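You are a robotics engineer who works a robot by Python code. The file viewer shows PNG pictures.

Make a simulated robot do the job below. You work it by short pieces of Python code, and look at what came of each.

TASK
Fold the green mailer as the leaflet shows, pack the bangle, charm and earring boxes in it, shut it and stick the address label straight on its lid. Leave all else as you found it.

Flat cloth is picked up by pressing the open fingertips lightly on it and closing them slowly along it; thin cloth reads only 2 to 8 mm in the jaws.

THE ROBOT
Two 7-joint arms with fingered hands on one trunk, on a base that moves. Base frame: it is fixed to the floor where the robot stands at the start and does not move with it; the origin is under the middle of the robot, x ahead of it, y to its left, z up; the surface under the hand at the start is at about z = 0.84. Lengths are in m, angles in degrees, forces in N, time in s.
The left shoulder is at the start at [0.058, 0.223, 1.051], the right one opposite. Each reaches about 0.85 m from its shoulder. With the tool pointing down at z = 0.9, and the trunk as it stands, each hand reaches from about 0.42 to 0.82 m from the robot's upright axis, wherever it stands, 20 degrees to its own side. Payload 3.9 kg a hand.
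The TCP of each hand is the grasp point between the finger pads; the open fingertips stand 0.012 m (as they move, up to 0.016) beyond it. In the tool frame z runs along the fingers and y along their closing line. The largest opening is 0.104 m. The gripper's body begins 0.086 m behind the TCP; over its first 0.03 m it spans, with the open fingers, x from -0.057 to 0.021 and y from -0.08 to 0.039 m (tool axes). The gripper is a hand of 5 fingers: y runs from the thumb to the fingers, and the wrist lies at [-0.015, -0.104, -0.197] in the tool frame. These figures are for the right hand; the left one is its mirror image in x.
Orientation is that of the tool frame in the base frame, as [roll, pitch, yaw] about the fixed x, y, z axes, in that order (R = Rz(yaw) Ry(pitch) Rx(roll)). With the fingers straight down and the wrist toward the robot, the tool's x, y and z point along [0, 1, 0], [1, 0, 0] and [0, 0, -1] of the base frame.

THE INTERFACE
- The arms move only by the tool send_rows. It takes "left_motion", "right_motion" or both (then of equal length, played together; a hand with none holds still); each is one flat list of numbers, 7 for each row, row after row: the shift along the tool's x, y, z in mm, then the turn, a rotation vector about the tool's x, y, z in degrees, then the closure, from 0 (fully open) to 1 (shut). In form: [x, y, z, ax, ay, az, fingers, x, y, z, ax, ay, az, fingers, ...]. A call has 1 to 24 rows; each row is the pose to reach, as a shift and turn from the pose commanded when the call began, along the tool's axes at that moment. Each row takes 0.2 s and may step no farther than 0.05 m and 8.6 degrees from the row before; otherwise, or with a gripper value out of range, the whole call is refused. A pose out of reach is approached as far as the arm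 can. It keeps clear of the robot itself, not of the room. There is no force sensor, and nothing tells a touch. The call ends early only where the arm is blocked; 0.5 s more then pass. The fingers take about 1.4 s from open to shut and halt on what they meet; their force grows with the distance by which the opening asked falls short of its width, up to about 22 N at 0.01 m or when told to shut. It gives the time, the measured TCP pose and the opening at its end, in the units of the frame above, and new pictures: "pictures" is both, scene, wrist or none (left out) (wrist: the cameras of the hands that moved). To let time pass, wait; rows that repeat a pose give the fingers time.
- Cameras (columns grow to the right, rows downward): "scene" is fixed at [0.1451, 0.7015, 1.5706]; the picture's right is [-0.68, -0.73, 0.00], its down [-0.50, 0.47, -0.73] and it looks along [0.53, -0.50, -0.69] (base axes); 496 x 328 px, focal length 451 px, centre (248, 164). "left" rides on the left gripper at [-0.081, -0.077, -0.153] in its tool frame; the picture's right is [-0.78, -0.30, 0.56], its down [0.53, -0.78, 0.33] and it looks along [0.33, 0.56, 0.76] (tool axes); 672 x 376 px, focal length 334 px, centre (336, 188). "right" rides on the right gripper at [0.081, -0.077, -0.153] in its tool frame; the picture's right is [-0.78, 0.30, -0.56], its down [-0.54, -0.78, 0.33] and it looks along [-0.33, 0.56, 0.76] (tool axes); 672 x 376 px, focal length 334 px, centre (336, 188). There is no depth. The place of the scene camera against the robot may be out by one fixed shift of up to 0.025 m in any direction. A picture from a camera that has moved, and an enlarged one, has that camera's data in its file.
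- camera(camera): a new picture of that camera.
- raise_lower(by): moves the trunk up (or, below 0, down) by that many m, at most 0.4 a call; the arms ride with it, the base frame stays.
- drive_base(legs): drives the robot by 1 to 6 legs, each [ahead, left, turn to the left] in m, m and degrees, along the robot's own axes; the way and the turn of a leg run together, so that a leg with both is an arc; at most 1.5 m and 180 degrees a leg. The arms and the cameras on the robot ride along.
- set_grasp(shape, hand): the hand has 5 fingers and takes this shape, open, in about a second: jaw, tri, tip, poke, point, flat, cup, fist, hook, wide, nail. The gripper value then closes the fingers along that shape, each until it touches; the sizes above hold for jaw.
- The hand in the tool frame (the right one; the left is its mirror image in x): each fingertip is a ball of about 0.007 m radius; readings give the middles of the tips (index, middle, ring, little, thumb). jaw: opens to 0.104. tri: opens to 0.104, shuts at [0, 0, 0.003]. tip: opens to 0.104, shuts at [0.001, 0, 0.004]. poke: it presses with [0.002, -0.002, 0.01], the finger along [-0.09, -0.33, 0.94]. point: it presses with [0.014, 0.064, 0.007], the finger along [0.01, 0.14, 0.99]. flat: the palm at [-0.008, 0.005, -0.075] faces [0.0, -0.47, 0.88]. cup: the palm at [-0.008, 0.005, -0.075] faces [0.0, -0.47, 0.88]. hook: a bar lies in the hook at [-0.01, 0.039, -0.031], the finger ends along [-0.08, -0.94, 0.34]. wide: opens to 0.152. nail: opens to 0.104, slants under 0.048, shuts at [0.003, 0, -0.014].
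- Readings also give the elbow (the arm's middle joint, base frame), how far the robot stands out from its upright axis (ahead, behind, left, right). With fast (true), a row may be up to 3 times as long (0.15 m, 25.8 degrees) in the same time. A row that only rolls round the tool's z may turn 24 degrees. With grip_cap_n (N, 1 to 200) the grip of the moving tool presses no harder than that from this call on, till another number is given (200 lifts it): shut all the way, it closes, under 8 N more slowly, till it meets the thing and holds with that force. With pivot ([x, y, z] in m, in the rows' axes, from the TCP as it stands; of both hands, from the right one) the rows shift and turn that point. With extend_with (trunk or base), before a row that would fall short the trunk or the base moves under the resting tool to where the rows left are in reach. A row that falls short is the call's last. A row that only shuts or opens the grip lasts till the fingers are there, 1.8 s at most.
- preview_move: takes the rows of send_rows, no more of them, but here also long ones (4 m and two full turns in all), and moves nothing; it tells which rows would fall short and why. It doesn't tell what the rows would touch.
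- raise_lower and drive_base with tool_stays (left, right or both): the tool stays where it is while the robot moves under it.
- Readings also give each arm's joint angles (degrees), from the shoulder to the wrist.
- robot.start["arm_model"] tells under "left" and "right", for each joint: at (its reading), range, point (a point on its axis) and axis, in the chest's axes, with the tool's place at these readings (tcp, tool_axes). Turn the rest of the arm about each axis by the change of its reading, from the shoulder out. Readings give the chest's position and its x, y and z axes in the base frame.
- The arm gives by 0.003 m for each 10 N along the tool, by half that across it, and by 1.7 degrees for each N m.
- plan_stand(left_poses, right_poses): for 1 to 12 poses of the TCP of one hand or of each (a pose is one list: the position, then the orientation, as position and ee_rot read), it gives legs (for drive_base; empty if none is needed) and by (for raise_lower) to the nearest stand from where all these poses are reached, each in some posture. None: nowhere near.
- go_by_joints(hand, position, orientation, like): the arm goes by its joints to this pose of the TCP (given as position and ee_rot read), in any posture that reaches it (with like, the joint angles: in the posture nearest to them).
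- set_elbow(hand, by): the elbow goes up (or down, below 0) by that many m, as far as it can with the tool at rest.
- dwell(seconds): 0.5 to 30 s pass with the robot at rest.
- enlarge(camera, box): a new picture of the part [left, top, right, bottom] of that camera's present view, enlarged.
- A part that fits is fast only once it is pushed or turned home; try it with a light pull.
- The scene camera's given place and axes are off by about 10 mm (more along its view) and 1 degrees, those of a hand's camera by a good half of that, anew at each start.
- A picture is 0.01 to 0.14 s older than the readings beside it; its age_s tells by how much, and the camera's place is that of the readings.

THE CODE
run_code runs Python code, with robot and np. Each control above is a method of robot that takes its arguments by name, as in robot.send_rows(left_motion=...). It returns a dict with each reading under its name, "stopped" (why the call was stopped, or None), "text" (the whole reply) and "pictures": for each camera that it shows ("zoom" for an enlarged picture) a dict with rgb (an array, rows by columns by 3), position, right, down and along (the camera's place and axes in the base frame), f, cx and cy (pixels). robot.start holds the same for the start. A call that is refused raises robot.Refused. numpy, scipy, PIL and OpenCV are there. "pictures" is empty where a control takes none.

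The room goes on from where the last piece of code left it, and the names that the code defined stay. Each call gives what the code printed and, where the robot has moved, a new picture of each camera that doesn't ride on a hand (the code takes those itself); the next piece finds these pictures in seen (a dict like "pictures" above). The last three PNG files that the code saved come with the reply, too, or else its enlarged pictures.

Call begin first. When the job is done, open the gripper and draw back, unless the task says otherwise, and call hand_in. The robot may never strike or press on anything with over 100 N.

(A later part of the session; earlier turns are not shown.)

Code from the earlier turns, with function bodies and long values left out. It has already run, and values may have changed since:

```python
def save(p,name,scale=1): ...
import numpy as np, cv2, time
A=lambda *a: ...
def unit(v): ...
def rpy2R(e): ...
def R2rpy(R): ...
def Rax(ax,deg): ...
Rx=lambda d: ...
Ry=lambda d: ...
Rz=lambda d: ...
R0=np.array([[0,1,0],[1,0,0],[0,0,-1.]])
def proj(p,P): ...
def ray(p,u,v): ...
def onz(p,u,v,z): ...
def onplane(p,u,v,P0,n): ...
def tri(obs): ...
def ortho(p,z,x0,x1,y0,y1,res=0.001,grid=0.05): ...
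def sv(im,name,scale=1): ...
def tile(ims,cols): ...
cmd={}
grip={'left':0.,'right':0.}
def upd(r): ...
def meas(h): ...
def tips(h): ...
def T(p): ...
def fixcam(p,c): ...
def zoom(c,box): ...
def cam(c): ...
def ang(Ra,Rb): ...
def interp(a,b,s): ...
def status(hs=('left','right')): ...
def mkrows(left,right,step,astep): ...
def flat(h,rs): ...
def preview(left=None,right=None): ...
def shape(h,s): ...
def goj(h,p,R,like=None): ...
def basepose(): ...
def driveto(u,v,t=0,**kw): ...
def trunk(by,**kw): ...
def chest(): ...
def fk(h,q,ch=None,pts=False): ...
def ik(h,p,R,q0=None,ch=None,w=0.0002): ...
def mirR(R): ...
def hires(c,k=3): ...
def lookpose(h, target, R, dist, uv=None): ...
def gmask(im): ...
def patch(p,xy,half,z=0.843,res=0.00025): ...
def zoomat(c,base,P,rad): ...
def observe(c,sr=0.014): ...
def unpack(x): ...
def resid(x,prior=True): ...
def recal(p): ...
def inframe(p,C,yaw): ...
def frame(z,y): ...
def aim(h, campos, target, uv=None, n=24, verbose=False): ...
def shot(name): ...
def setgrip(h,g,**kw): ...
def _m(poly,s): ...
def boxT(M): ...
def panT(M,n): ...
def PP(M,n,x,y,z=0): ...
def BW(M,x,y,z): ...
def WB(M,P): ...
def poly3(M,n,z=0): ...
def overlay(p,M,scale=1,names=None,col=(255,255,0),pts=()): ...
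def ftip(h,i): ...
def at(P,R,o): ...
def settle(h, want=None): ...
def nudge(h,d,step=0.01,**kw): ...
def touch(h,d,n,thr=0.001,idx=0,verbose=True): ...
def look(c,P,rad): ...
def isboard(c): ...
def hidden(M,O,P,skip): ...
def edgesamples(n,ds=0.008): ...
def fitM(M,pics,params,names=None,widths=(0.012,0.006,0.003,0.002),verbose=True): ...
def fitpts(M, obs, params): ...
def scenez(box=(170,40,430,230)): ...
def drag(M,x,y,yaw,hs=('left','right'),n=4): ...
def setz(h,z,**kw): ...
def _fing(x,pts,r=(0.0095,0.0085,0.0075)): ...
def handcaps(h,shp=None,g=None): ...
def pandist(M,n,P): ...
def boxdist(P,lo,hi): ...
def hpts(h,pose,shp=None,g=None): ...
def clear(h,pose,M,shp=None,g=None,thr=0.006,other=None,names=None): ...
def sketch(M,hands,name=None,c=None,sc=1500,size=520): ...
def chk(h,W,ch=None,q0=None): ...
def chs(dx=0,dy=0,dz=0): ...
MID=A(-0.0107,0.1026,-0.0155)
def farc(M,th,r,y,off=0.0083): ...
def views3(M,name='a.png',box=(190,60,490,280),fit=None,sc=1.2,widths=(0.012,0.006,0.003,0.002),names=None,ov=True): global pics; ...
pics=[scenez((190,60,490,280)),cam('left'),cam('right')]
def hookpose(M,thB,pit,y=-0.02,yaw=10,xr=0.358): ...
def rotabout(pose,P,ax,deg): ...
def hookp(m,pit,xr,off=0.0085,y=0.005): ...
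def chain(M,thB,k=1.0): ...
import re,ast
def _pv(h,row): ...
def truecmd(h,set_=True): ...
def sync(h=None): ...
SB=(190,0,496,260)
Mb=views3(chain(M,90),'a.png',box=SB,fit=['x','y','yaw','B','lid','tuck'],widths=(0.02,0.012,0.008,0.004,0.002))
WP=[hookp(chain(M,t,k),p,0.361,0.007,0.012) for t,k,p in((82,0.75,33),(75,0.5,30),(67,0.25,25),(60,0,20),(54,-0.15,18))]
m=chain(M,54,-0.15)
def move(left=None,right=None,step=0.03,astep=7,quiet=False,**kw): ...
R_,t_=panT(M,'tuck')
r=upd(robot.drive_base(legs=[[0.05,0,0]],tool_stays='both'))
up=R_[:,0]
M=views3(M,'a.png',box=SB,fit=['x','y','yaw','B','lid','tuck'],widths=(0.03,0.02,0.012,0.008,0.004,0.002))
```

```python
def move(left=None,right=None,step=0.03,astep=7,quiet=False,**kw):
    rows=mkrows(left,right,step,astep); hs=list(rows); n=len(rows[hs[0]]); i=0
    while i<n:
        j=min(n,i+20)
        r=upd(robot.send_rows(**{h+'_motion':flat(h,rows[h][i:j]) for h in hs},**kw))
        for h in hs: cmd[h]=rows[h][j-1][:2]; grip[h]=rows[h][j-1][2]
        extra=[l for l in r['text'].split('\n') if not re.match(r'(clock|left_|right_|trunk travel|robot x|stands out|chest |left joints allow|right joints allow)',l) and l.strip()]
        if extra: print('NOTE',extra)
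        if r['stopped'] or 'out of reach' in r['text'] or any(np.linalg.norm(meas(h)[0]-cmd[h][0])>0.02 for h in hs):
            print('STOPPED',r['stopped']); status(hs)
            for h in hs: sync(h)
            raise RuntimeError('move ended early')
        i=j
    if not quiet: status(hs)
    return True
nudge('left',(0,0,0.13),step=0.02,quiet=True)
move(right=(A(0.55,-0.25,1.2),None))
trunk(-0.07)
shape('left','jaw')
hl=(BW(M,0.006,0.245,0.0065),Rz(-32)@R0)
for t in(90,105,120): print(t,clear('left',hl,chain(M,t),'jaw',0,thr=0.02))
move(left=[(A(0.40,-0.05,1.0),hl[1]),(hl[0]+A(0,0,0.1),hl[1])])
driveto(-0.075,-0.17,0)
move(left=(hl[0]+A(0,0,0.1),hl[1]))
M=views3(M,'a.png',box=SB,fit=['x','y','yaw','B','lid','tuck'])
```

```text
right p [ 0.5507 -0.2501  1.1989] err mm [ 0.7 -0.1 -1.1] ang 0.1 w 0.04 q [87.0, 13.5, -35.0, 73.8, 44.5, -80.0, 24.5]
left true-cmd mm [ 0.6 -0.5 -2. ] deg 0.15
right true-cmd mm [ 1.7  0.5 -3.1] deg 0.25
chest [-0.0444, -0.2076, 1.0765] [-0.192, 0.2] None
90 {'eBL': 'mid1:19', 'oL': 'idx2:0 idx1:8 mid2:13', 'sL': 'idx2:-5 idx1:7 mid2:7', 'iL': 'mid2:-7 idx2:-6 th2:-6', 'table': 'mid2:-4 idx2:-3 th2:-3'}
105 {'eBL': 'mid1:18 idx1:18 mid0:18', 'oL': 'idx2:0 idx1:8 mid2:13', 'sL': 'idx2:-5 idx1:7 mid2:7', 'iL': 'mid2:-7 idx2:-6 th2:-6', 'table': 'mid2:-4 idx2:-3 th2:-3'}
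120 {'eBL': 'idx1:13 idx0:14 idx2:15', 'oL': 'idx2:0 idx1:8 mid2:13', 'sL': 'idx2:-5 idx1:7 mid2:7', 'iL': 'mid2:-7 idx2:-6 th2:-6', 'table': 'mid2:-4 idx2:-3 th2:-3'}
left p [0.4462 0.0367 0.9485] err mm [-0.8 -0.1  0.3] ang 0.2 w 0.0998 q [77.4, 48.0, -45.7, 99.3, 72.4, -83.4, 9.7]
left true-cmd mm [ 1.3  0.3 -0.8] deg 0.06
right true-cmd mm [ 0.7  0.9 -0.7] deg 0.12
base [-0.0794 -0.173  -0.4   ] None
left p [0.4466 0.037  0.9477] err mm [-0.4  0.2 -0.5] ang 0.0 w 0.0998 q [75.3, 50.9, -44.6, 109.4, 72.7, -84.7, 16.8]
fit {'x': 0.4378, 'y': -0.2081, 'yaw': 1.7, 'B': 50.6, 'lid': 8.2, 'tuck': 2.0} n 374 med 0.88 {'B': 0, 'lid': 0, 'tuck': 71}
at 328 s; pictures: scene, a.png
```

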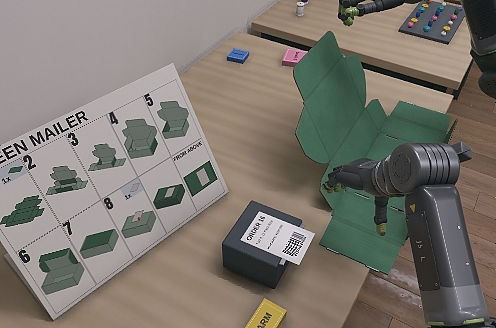

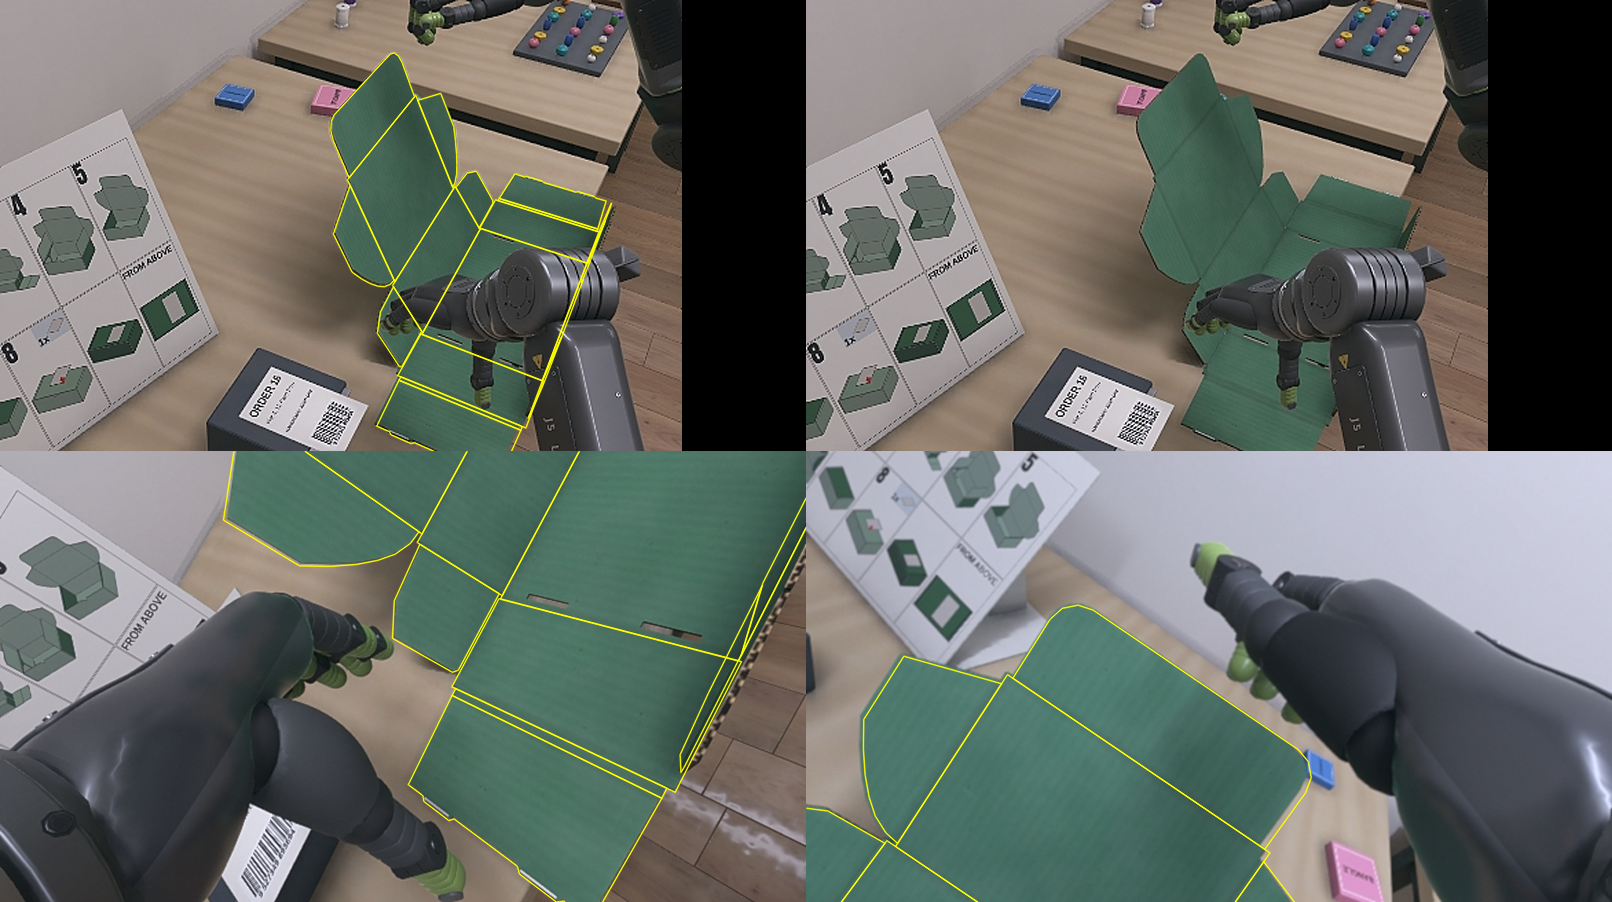

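```python
M=fitM(dict(M,F=80),pics,['F'],names=['F','eFL','eFR'])
Rq=Rz(-12)@Ry(-25)@R0; om=A(0.011,0.059,0.004)
def pushF(x,y=0.035,z=0.012): return at(BW(M,-0.0762-0.011+x,y,z),Rq,om)
W=[(pushF(-0.03)[0]+A(0,0,0.12),Rq),pushF(-0.03),pushF(0.0)]
for w in W: print(clear('left',w,M,thr=0.01))
chk('left',W)
move(left=[(cmd['left'][0]+A(-0.04,0,0.06),None),(A(0.33,-0.1,1.0),Rq),W[0]]); move(left=W[1],step=0.02); move(left=pushF(0.024),step=0.005); move(left=pushF(-0.02),step=0.01)
move(left=[(cmd['left'][0]+A(0,0,0.14),None),(A(0.40,0.03,1.0),hl[1])])
M['x']+=0.024
M=views3(M,'a.png',box=SB,fit=['x','y','yaw','B','lid','tuck','F'])
```

```text
fit {'F': 83.7} n 39 med 0.48 {'F': 9}
{}
{}
{'base': 'mid2:7 ring2:8', 'F': 'ring2:-2 mid1:-2 ring1:-2'}
   [ 0.263 -0.176  0.952] [ 112.    8.  -91.  143.   49. -114.  117.] SHORT 0.014 4.0
   [ 0.263 -0.176  0.832] [ 102.    4. -120.  143.   22. -113.  130.] SHORT 0.003 0.7
   [ 0.293 -0.175  0.832] [ 105.    8. -121.  141.   20. -105.  128.] 
NOTE ['left hand out of reach, approached as far as the arm can: row 9 (row 9: joint 4 at its end (1 is at the shoulder); short by 0.025 m and 5.0 degrees)']
STOPPED None
left p [ 0.3418 -0.0781  1.0025] err mm [78.4 97.8 50.1] ang 5.5 w 0.0998 q [82.9, 38.3, -51.0, 144.1, 46.3, -104.7, 66.6]
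left true-cmd mm [1.  0.2 1. ] deg 0.21
Traceback (most recent call last):
  File "code56", line 8, in <module>
    move(left=[(cmd['left'][0]+A(-0.04,0,0.06),None),(A(0.33,-0.1,1.0),Rq),W[0]]); move(left=W[1],step=0.02); move(left=pushF(0.024),step=0.005); move(left=pushF(-0.02),step=0.01)
    ~~~~^^^^^^^^^^^^^^^^^^^^^^^^^^^^^^^^^^^^^^^^^^^^^^^^^^^^^^^^^^^^^^^^^^^^^^^^^
  File "code55", line 13, in move
    raise RuntimeError('move ended early')
RuntimeError: move ended early
at 330 s; pictures: scene
```

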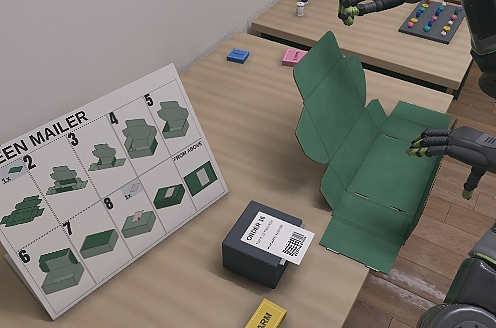

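```python
def pre(left=None,right=None):
    rows=mkrows(left,right,0.08,20); hs=list(rows)
    if len(rows[hs[0]])>24: rows=mkrows(left,right,1,60)
    r=robot.preview_move(**{h+'_motion':flat(h,rows[h]) for h in hs})
    if 'every row is in reach' not in r['text']: print(r['text']); raise RuntimeError('out of reach')
driveto(-0.2,-0.2,0)
W=[(A(0.24,-0.14,1.0),Rq),(pushF(-0.03)[0]+A(0,0,0.12),Rq),pushF(-0.03),pushF(0.024)]
pre(left=W)
move(left=W[:2]); move(left=W[2],step=0.02); move(left=W[3],step=0.005); move(left=pushF(-0.02),step=0.01)
move(left=[(cmd['left'][0]+A(0,0,0.14),None),(A(0.40,0.03,1.0),hl[1])])
M['x']+=0.024
M=views3(M,'a.png',box=SB,fit=['x','y','yaw','B','lid','tuck','F'])
```

```text
left true-cmd mm [ 2.   0.9 -0.8] deg 0.10
right true-cmd mm [ 2.4 -0.2 -0.9] deg 0.12
base [-0.1983 -0.1996  0.1   ] None
left p [ 0.2629 -0.1756  0.9521] err mm [-0.5  0.4 -0.3] ang 0.2 w 0.0998 q [81.6, 26.8, -70.1, 134.5, 23.7, -101.3, 74.3]
left p [ 0.262  -0.1757  0.8325] err mm [-1.4  0.2  0.1] ang 0.2 w 0.0998 q [68.7, 30.5, -83.8, 131.2, 3.2, -90.3, 79.4]
left p [ 0.3176 -0.1745  0.8333] err mm [ 0.2 -0.2  0.9] ang 0.3 w 0.0993 q [71.0, 30.6, -81.3, 121.6, 7.2, -81.1, 76.7]
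left p [ 0.2732 -0.1759  0.8338] err mm [-0.2 -0.2  1.4] ang 0.2 w 0.0993 q [69.3, 30.7, -83.2, 129.5, 4.0, -88.5, 78.9]
left p [0.3999 0.0309 0.9987] err mm [-0.1  0.9 -1.3] ang 0.2 w 0.0993 q [91.2, 44.8, -55.2, 86.3, 78.6, -82.5, 5.0]
fit {'x': 0.4618, 'y': -0.2081, 'yaw': -2.3, 'B': 49.5, 'lid': 9.5, 'tuck': 1.3, 'F': 83.3} n 457 med 0.85 {'F': 16, 'B': 0, 'lid': 0, 'tuck': 54}
at 343 s; pictures: scene, a.png
```

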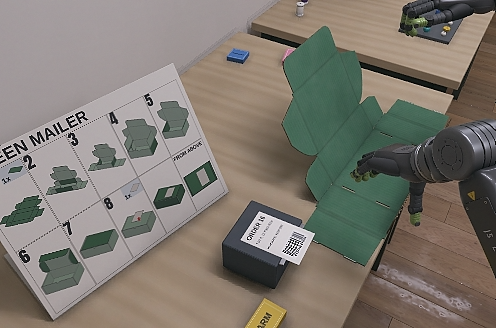

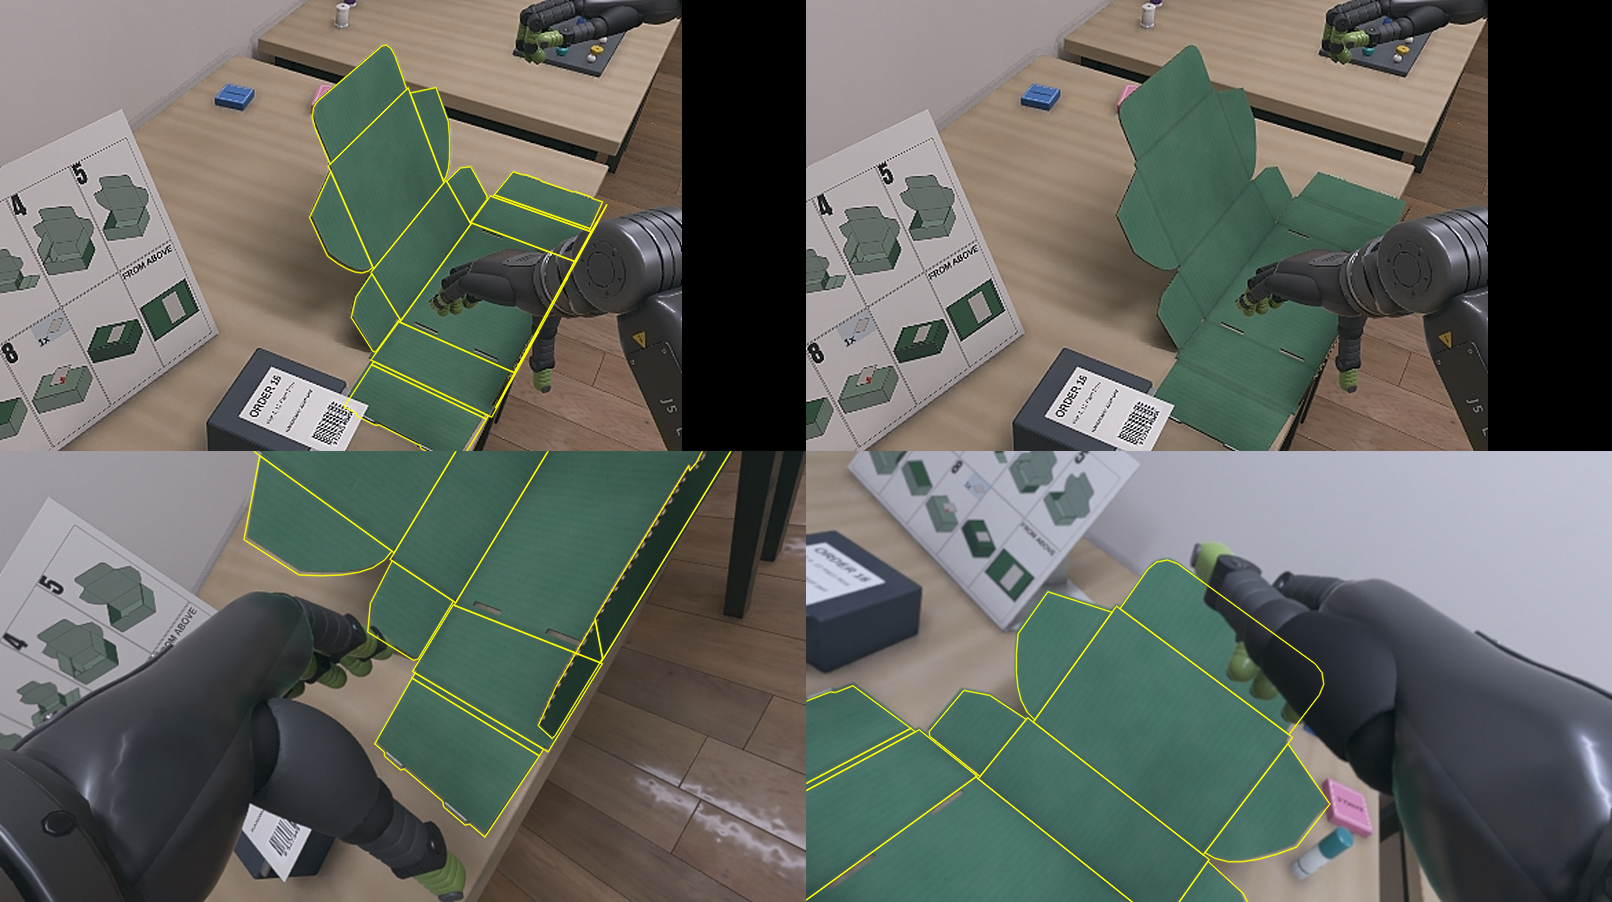

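```python
move(right=(A(0.47,-0.25,1.2),None),quiet=True)
driveto(-0.06,-0.17,0)
hl=(BW(M,0.006,0.245,0.006),Rz(-34)@R0)
print(clear('left',hl,chain(M,120),thr=0.025))
move(left=(hl[0]+A(0,0,0.06),hl[1])); move(left=hl,step=0.012)
W=[(hookp(M,22,0.40,0.02,0.012)[0]+A(0,0,0.07),hookp(M,22,0.40,0.02,0.012)[1]),hookp(M,22,0.395,0.02,0.012),hookp(M,22,0.361,0.016,0.012)]
for w in W: print(clear('right',w,M,thr=0.01))
pre(right=W); move(right=W[0]); move(right=W[1:],step=0.012)
M.update(lid=0)
WP=[hookp(chain(M,t,k),p,0.361,0.006,0.012) for t,k,p in((55,0.55,24),(62,0.7,26),(70,0.85,28),(80,1,30))]
pre(right=WP); move(right=WP,step=0.012)
Mb=views3(chain(M,80),'a.png',box=SB,fit=['x','y','yaw','B','lid','tuck','pitch'],widths=(0.02,0.012,0.008,0.004,0.002))
```

```text
left true-cmd mm [ 1.5 -0.5  0.6] deg 0.11
right true-cmd mm [0.9 0.6 0.1] deg 0.14
base [-0.0591 -0.1717 -0.1   ] None
{'eBL': 'idx1:14 idx0:14 idx2:16', 'oL': 'idx2:1 idx1:8 mid2:14', 'sL': 'idx2:-4 idx1:6 mid2:9', 'iL': 'mid2:-8 idx2:-7 th2:-7', 'table': 'mid2:-4 idx2:-3 th2:-3', 'printer': 'palm:22'}
left p [0.4771 0.0372 0.9061] err mm [-0.5  0.7 -1.6] ang 0.2 w 0.0993 q [77.5, 53.0, -55.9, 106.1, 73.5, -73.9, 14.0]
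left p [0.4778 0.0373 0.853 ] err mm [0.1 0.7 5.3] ang 0.9 w 0.099 q [71.4, 54.2, -58.9, 106.6, 68.7, -65.7, 14.0]
{}
{}
{'tuck': 'th2:10'}
right p [ 0.7067 -0.2176  1.1462] err mm [-1.9 -1.2 -0. ] ang 0.2 w 0.04 q [101.6, 1.2, -29.9, 41.0, 36.8, -67.0, 12.8]
right p [ 0.6856 -0.2163  1.0446] err mm [-0.2 -0.7  0.3] ang 0.2 w 0.04 q [83.4, 6.7, -31.5, 64.3, 32.0, -68.2, 20.3]
right p [ 0.495  -0.2084  1.0926] err mm [-0.1 -0.5  0.2] ang 0.2 w 0.04 q [77.3, 18.0, -35.7, 115.8, 29.5, -94.0, 43.6]
fit {'x': 0.4627, 'y': -0.2067, 'yaw': -2.4, 'B': 86.8, 'lid': 13.8, 'tuck': 4.0, 'pitch': 1.0} n 310 med 0.73 {'B': 0, 'lid': 0, 'tuck': 44}
at 358 s; pictures: scene, a.png
```

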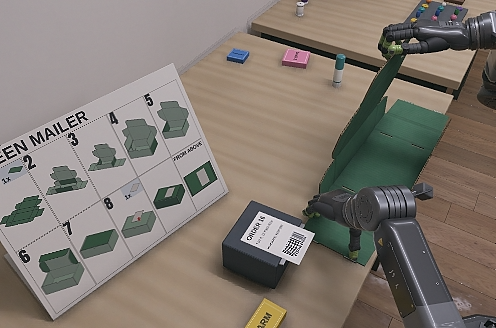

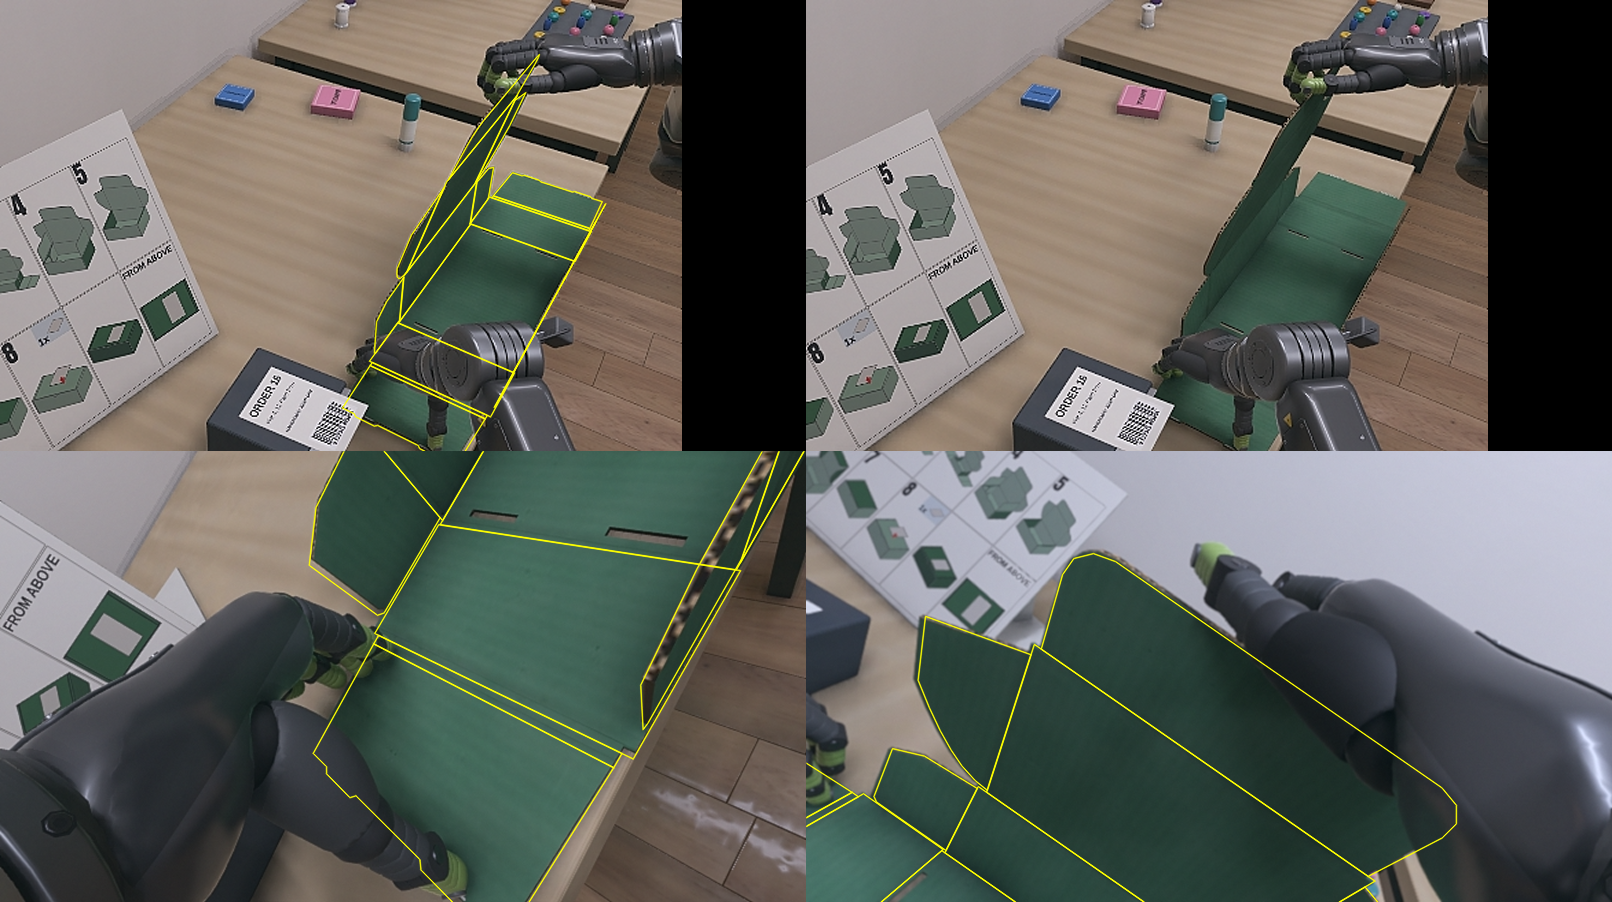

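```python
print(WB(M,tips('left')))
M.update(x=Mb['x'],y=Mb['y'],yaw=Mb['yaw'])
driveto(-0.2,-0.17,0,tool_stays='both'); status(); print(WB(M,tips('left')))
setz('left',0.848)
def chain(M,thB,k=1.0): return dict(M,B=thB,lid=16*k,tuck=4*k)
WP=[hookp(chain(M,t),p,0.361,0.006,0.012) for t,p in((90,31),(100,33),(110,35),(120,36))]
for w,t in zip(WP,(90,100,110,120)): print(clear('right',w,chain(M,t),other=hpts('left',cmd['left']),thr=0.015),clear('left',cmd['left'],chain(M,t),thr=0.015))
pre(right=WP); move(right=WP,step=0.012)
Mb=views3(chain(M,120),'a.png',box=SB,fit=['x','y','yaw','B','lid','tuck'],widths=(0.02,0.012,0.008,0.004,0.002))
```

```text
[[ 0.0534  0.2098  0.0113]
 [ 0.0627  0.2241  0.0091]
 [ 0.0713  0.2375  0.0137]
 [ 0.0766  0.2524  0.0313]
 [-0.0441  0.2773  0.0106]]
left true-cmd mm [-1.1  0.7 -1.1] deg 0.13
right true-cmd mm [0.3 1.1 0.6] deg 0.12
base [-0.2026 -0.1706  0.2   ] None
left p [0.4786 0.0367 0.8544] err mm [ 1.1 -0.7  1.1] ang 0.1 w 0.0986 q [80.1, 33.5, -58.4, 66.7, 72.1, -64.9, -8.1]
right p [ 0.493  -0.2083  1.0921] err mm [-0.3 -1.1 -0.6] ang 0.1 w 0.04 q [82.6, 12.6, -35.9, 83.5, 30.0, -72.9, 29.8]
[[ 0.0526  0.2084  0.0115]
 [ 0.0618  0.2229  0.0093]
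 [ 0.0702  0.2363  0.014 ]
 [ 0.0754  0.2512  0.0316]
 [-0.0456  0.2744  0.0107]]
left p [0.4787 0.0369 0.853 ] err mm [ 1.2 -0.5  5. ] ang 0.9 w 0.0973 q [79.6, 33.6, -58.1, 66.9, 71.9, -64.0, -8.2]
{'tuck': 'idx2:2 lit2:3 ring2:9'} {'oL': 'idx2:1 idx1:10 mid2:15', 'sL': 'idx2:-4 idx1:8 mid2:9', 'iL': 'th2:-7 mid2:-6 idx2:-5', 'table': 'th2:-4 mid2:-3 idx2:-2'}
{'tuck': 'idx2:2 lit2:3 ring2:7'} {'oL': 'idx2:1 idx1:10 mid2:15', 'sL': 'idx2:-4 idx1:8 mid2:9', 'iL': 'th2:-7 mid2:-6 idx2:-5', 'table': 'th2:-4 mid2:-3 idx2:-2'}
{'tuck': 'idx2:1 lit2:3 ring2:6'} {'oL': 'idx2:1 idx1:10 mid2:15', 'sL': 'idx2:-4 idx1:8 mid2:9', 'iL': 'th2:-7 mid2:-6 idx2:-5', 'table': 'th2:-4 mid2:-3 idx2:-2'}
{'tuck': 'idx2:1 lit2:2 ring2:4'} {'eBL': 'idx1:14 idx0:15', 'oL': 'idx2:1 idx1:10 mid2:15', 'sL': 'idx2:-4 idx1:8 mid2:9', 'iL': 'th2:-7 mid2:-6 idx2:-5', 'table': 'th2:-4 mid2:-3 idx2:-2'}
right p [ 0.3377 -0.199   1.0251] err mm [-0.2  1.   2. ] ang 0.3 w 0.0401 q [63.8, 20.7, -40.3, 125.8, 15.9, -86.9, 45.4]
fit {'x': 0.4619, 'y': -0.2083, 'yaw': -2.6, 'B': 119.5, 'lid': 17.1, 'tuck': 1.6} n 405 med 0.55 {'B': 0, 'lid': 0, 'tuck': 45}
at 368 s; pictures: scene, a.png
```

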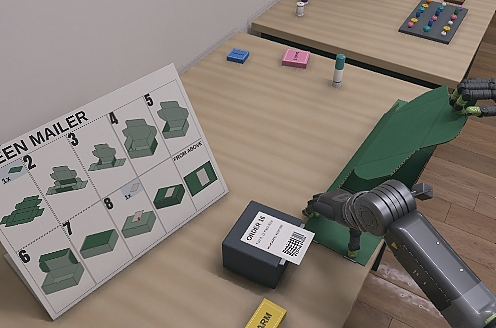

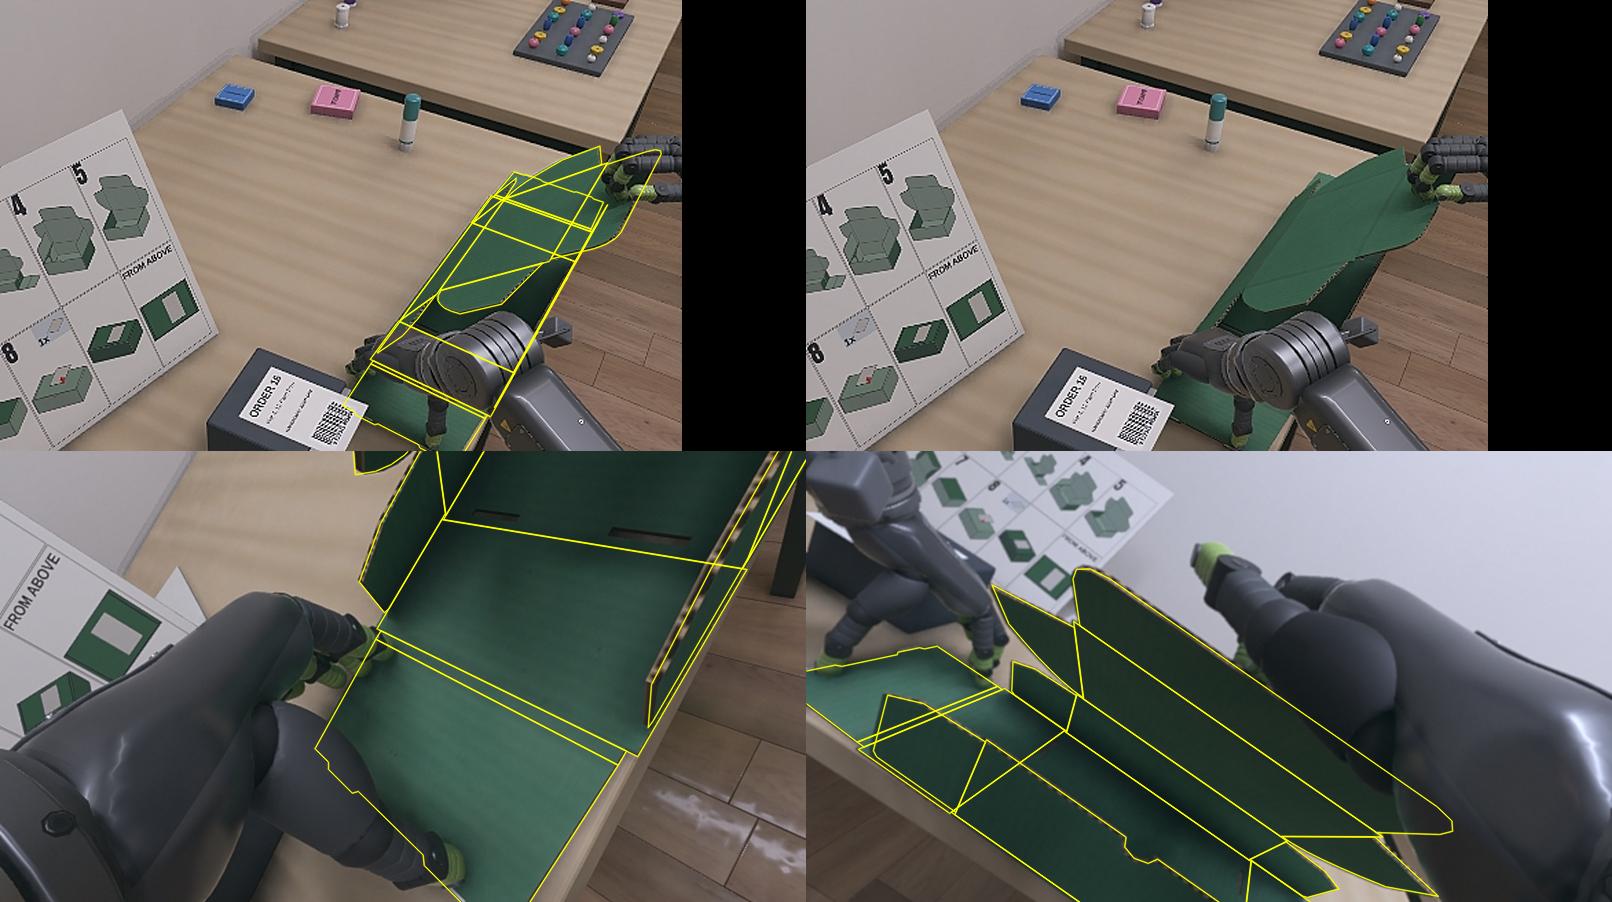

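```python
WP=[hookp(chain(M,t,k),p,0.361,0.007,0.012) for t,k,p in((110,0.9,35),(100,0.8,33),(90,0.6,31),(80,0.5,30),(72,0.45,30))]
pre(right=WP); move(right=WP,step=0.015)
Mb=views3(dict(M,B=86,lid=10,tuck=2),'a.png',box=SB,fit=['x','y','yaw','B','lid','tuck'],widths=(0.03,0.02,0.012,0.008,0.004,0.002))
R_,t_=panT(Mb,'tuck'); print((tips('right')-t_)@R_); print(clear('right',meas('right'),Mb,thr=0.015))
```

```text
right p [ 0.5888 -0.2092  1.0873] err mm [-0.2  1.2 -1.4] ang 0.4 w 0.0401 q [91.2, 4.4, -34.3, 51.0, 33.4, -56.2, 16.1]
fit {'x': 0.4622, 'y': -0.2073, 'yaw': -2.4, 'B': 89.4, 'lid': 9.3, 'tuck': 2.0} n 286 med 0.86 {'B': 0, 'lid': 0, 'tuck': 52}
[[ 0.3373  0.0139 -0.0981]
 [ 0.329  -0.0011 -0.1091]
 [ 0.3285 -0.0198 -0.1077]
 [ 0.3347 -0.0424 -0.0983]
 [ 0.3724  0.049  -0.0938]]
{'tuck': 'flange:14'}
at 374 s; pictures: scene, a.png
```

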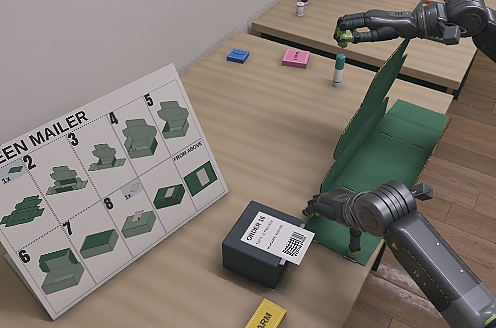

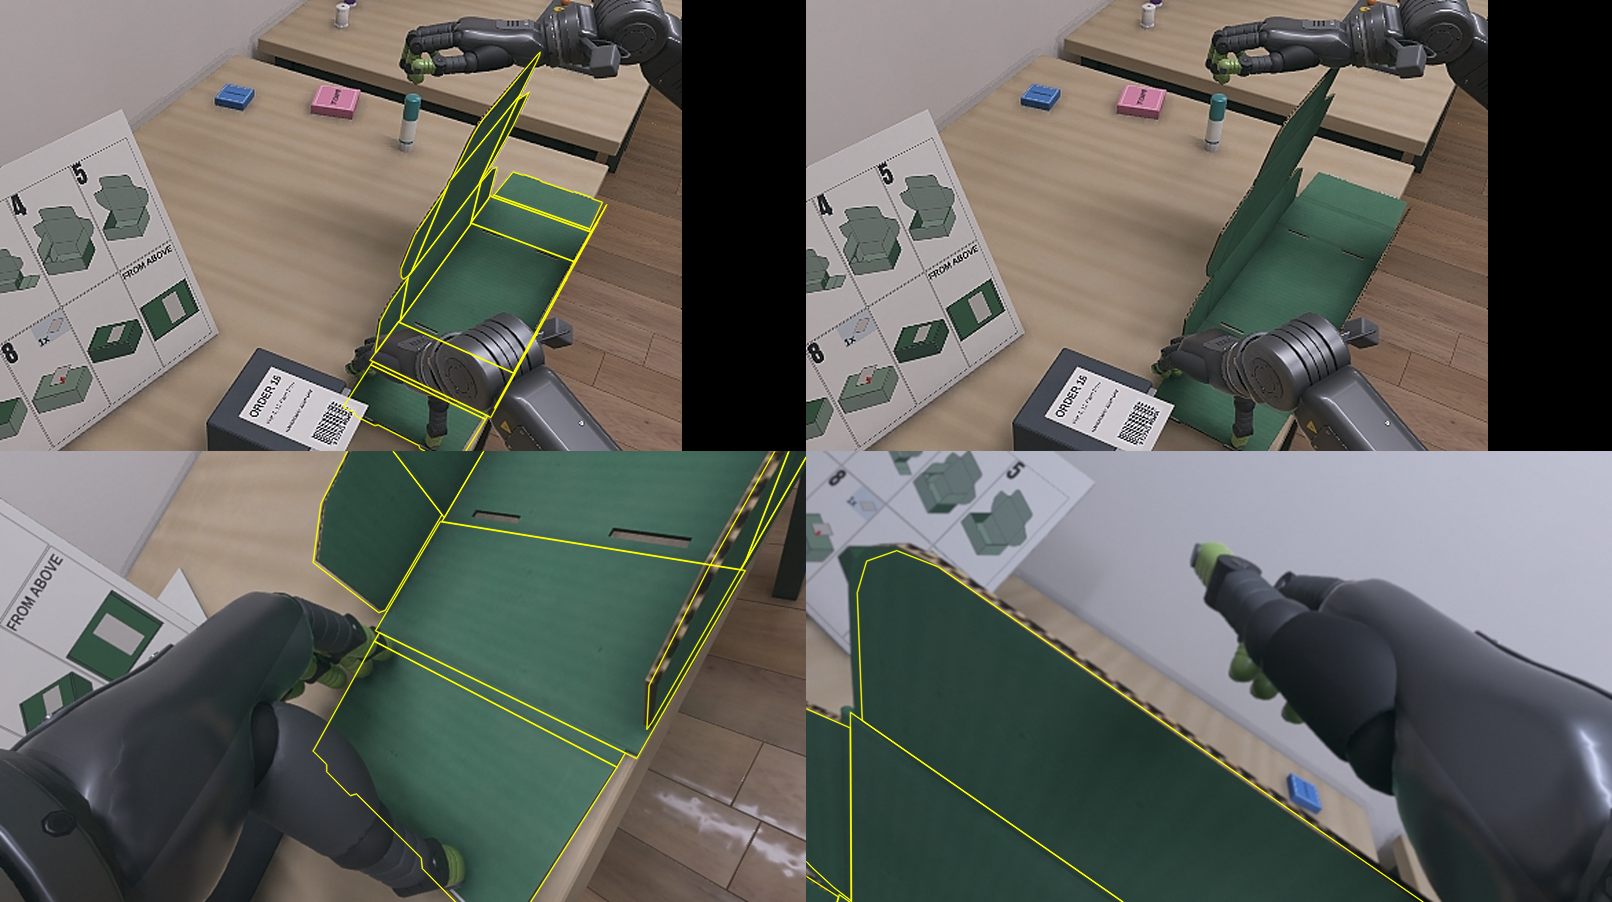

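```python
M=Mb
move(right=[(cmd['right'][0]+A(-0.01,0,0.08),None),(A(0.40,-0.33,1.2),None),(A(0.30,-0.45,1.08),Rz(35)@Ry(-20)@R0)])
shape('right','flat')
M=views3(M,'a.png',box=SB,fit=['x','y','yaw','B','lid','tuck','F'])
upd(robot.dwell(seconds=30))
M=views3(M,'a.png',box=SB,fit=['x','y','yaw','B','lid','tuck','F'])
```

```text
right p [ 0.2987 -0.4494  1.0816] err mm [-1.3  0.6  1.6] ang 0.3 w 0.0401 q [64.7, 48.4, -4.2, 109.4, 78.1, -94.3, 1.5]
fit {'x': 0.4624, 'y': -0.2059, 'yaw': -2.7, 'B': 88.7, 'lid': 10.2, 'tuck': 3.3, 'F': 82.9} n 506 med 0.76 {'F': 52, 'B': 0, 'lid': 0, 'tuck': 40}
fit {'x': 0.4624, 'y': -0.2059, 'yaw': -2.7, 'B': 88.4, 'lid': 10.6, 'tuck': 2.6, 'F': 83.1} n 517 med 0.79 {'F': 52, 'B': 0, 'lid': 0, 'tuck': 41}
at 414 s; pictures: scene, a.png
```

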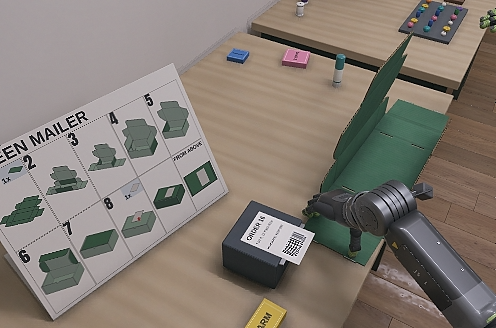

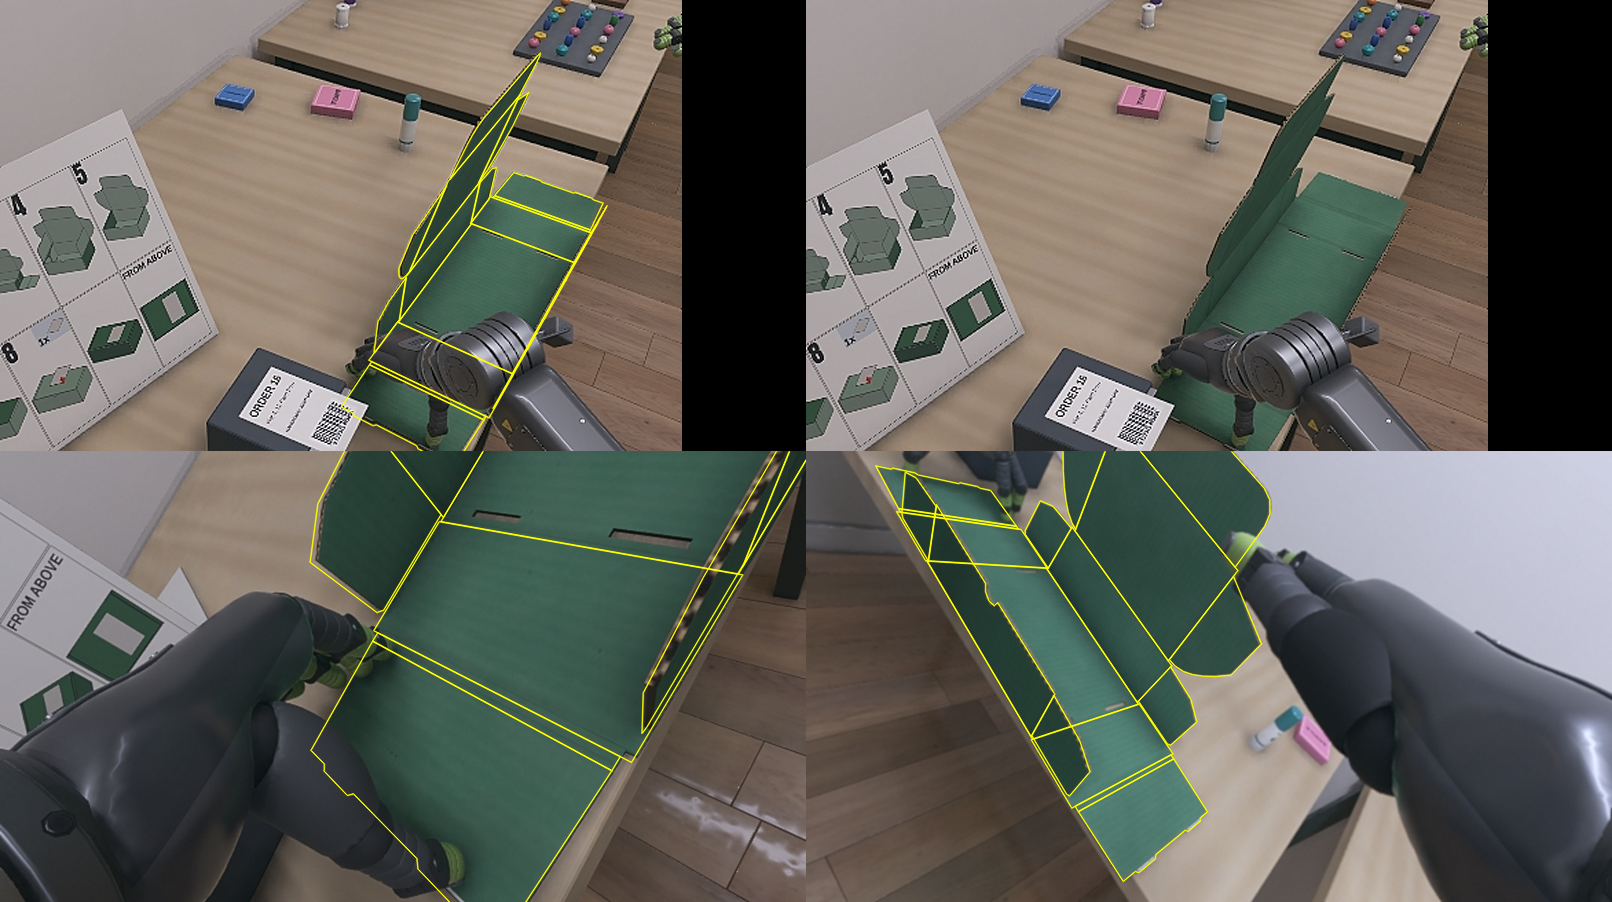

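```python
Rf=Rz(18)@Ry(-42)@R0; yy=0.07
W=[at(farc(M,th,r,yy),Rf,MID) for th,r in((78,0.06),(90,0.06),(105,0.059),(115,0.059),(126,0.058))]
W0=[(W[0][0]+A(-0.05,-0.05,0.1),Rf),(W[0][0]+A(-0.03,0,0),Rf)]
print(clear('right',W[-1],dict(M,F=126),other=hpts('left',cmd['left']),thr=0.02))
pre(right=W0+W); move(right=W0); move(right=W,step=0.006)
Mb=fitM(dict(M,F=120),[scenez(SB),cam('left'),cam('right')],['x','y','yaw','F'])
nudge('right',(-0.07,0,0.005),step=0.012)
move(right=(A(0.30,-0.42,1.05),Rz(35)@Ry(-20)@R0))
M=views3(dict(Mb,F=88),'a.png',box=SB,fit=['x','y','yaw','B','lid','F'])
```

```text
{'F': 'ring2:-2 mid2:-0 lit2:4'}
right p [ 0.2716 -0.1407  0.8214] err mm [-1.5  0.8  1.6] ang 0.1 w 0.0001 q [22.4, 14.2, -50.7, 124.4, -29.2, -58.9, 44.2]
right p [ 0.3486 -0.1439  0.8162] err mm [-2.4 -0.   1.6] ang 0.5 w 0.0001 q [31.1, 13.1, -46.8, 111.0, -22.2, -51.2, 45.1]
fit {'x': 0.4676, 'y': -0.2083, 'yaw': -1.5, 'F': 117.1} n 331 med 0.88 {'F': 26}
right p [ 0.2819 -0.1435  0.8205] err mm [0.8 0.4 0.9] ang 0.2 w 0.0001 q [23.4, 14.3, -49.8, 122.7, -27.9, -57.8, 44.3]
right p [ 0.2995 -0.4208  1.0511] err mm [-0.5 -0.8  1.1] ang 0.2 w 0.0001 q [63.5, 56.3, -15.4, 115.0, 80.2, -81.2, 7.5]
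fit {'x': 0.4675, 'y': -0.2076, 'yaw': -1.5, 'B': 87.8, 'lid': 10.9, 'F': 90.7} n 513 med 0.77 {'F': 51, 'B': 0, 'lid': 0}
at 432 s; pictures: scene, a.png
```

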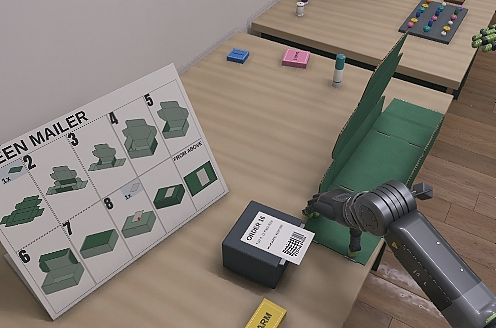

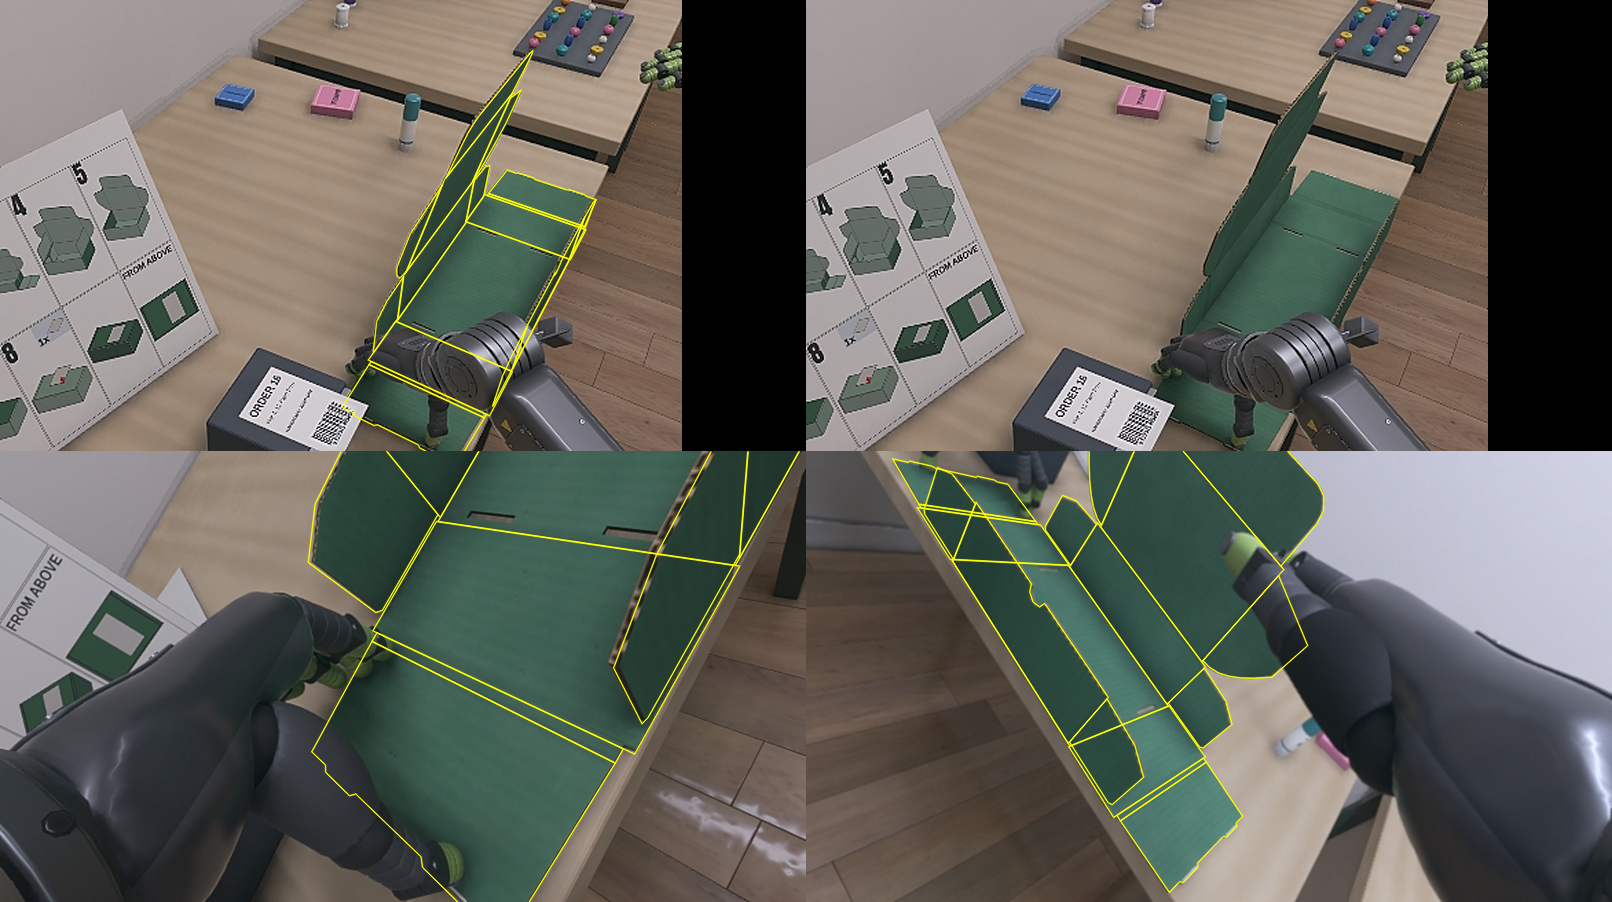

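```python
HN={1:'left',-1:'right'}; SN={1:'L',-1:'R'}
def hR(M,s,psi,pit=0,rol=0): return Rz(M['yaw']-s*psi)@Rx(-s*rol)@Ry(-pit)@R0
def oP(s): return A(-0.014*s,0.064,-0.0005)
def earp(M,s,w,phi,psi,pit=5,h=0.032,r=0.056,off=0.0083):
    n='e'+('F' if w<0 else 'B')+SN[s]; m=dict(M); m[n]=phi
    return at(PP(m,n,w*(0.0762+h),s*(0.1185+r),-off),hR(M,s,psi,pit),oP(s)),m
def holdin(M,s,x=-0.005,y=0.0,psi=25,dz=0.006): return (BW(M,x,y*s,dz+0.002),hR(M,s,psi))
FE=[(-8,35),(0,35),(20,42),(40,52),(60,65),(80,78),(100,90),(120,100)]
BE=[(-10,100),(0,100),(20,98),(40,94),(60,88),(80,82),(100,76),(120,70)]
s=-1
hl=holdin(M,-s,y=0.01); print(clear(HN[-s],hl,M,'jaw',1,thr=0.02))
for w,E in((-1,FE),(1,BE)):
    W=[]
    for phi,psi in E:
        p,m=earp(dict(M,eFR=90) if w>0 else M,s,w,phi,psi); W.append(p); print(w,phi,clear(HN[s],p,m,'point',other=hpts(HN[-s],hl,'jaw',1),thr=0.008))
    chk(HN[s],W[::2]+W[-1:],chs(0.09,-0.04,0))
```

```text
{'base': 'mid2:-6 idx2:-5 th2:-5', 'table': 'mid2:-2 idx2:-1 th2:-1'}
-1 -8 {'eFR': 'idx1:-1 idx2:0 idx0:7'}
-1 0 {'eFR': 'idx1:-1 idx2:0 idx0:8'}
-1 20 {'eFR': 'idx1:-0 idx2:0'}
-1 40 {'eFR': 'idx1:-0 idx2:0'}
-1 60 {'eFR': 'idx1:-0 idx2:0'}
-1 80 {'eFR': 'idx1:-0 idx2:0'}
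-1 100 {'eFR': 'idx1:-0 idx2:0'}
-1 120 {'eFR': 'idx1:-0 idx2:0'}
   [ 0.326 -0.425  0.869] [ 41.  59. -23. 130.  64. -76.  17.] 
   [ 0.359 -0.432  0.869] [ 45.  56. -25. 120.  70. -75.   3.] 
   [ 0.416 -0.424  0.868] [ 56.  44. -28.  96.  83. -83. -30.] 
   [ 0.458 -0.388  0.868] [ 69.  30. -34.  71.  88. -96. -59.] 
   [ 0.465 -0.366  0.868] [  74.   24.  -36.   61.   89. -100.  -69.] 
1 -10 {'eBR': 'idx1:-1 idx2:-0 idx0:2'}
1 0 {'eBR': 'idx1:-1 idx2:-0 idx0:3'}
1 20 {'eBR': 'idx1:-1 idx2:0 idx0:5'}
1 40 {'eBR': 'idx1:-1 idx2:0 idx0:7'}
1 60 {'eBR': 'idx1:-0 idx2:0'}
1 80 {'eBR': 'idx1:-0 idx2:0', 'wR': 'palm:7'}
1 100 {'eBR': 'idx1:-0 idx2:0', 'wR': 'palm:-1 lit0:0'}
1 120 {'eBR': 'idx1:-0 idx2:0', 'eFR': 'th2:7', 'wR': 'palm:-6 lit0:-4'}
   [ 0.582 -0.443  0.868] [  95.   13.  -37.    7.   78.  -95. -103.] SHORT 0.026 8.2
   [ 0.55  -0.445  0.869] [  95.   14.  -39.    7.   80.  -99. -101.] SHORT 0.010 3.3
   [ 0.507 -0.427  0.871] [  96.   12.  -38.    3.   81. -100.  -94.] SHORT 0.020 6.1
   [ 0.482 -0.39   0.871] [ 96.   9. -38.   3.  80. -98. -82.] SHORT 0.045 14.0
   [ 0.479 -0.37   0.871] [ 96.   7. -38.   3.  80. -95. -76.] SHORT 0.053 16.5
at 432 s; pictures: none, as the robot has not moved
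```

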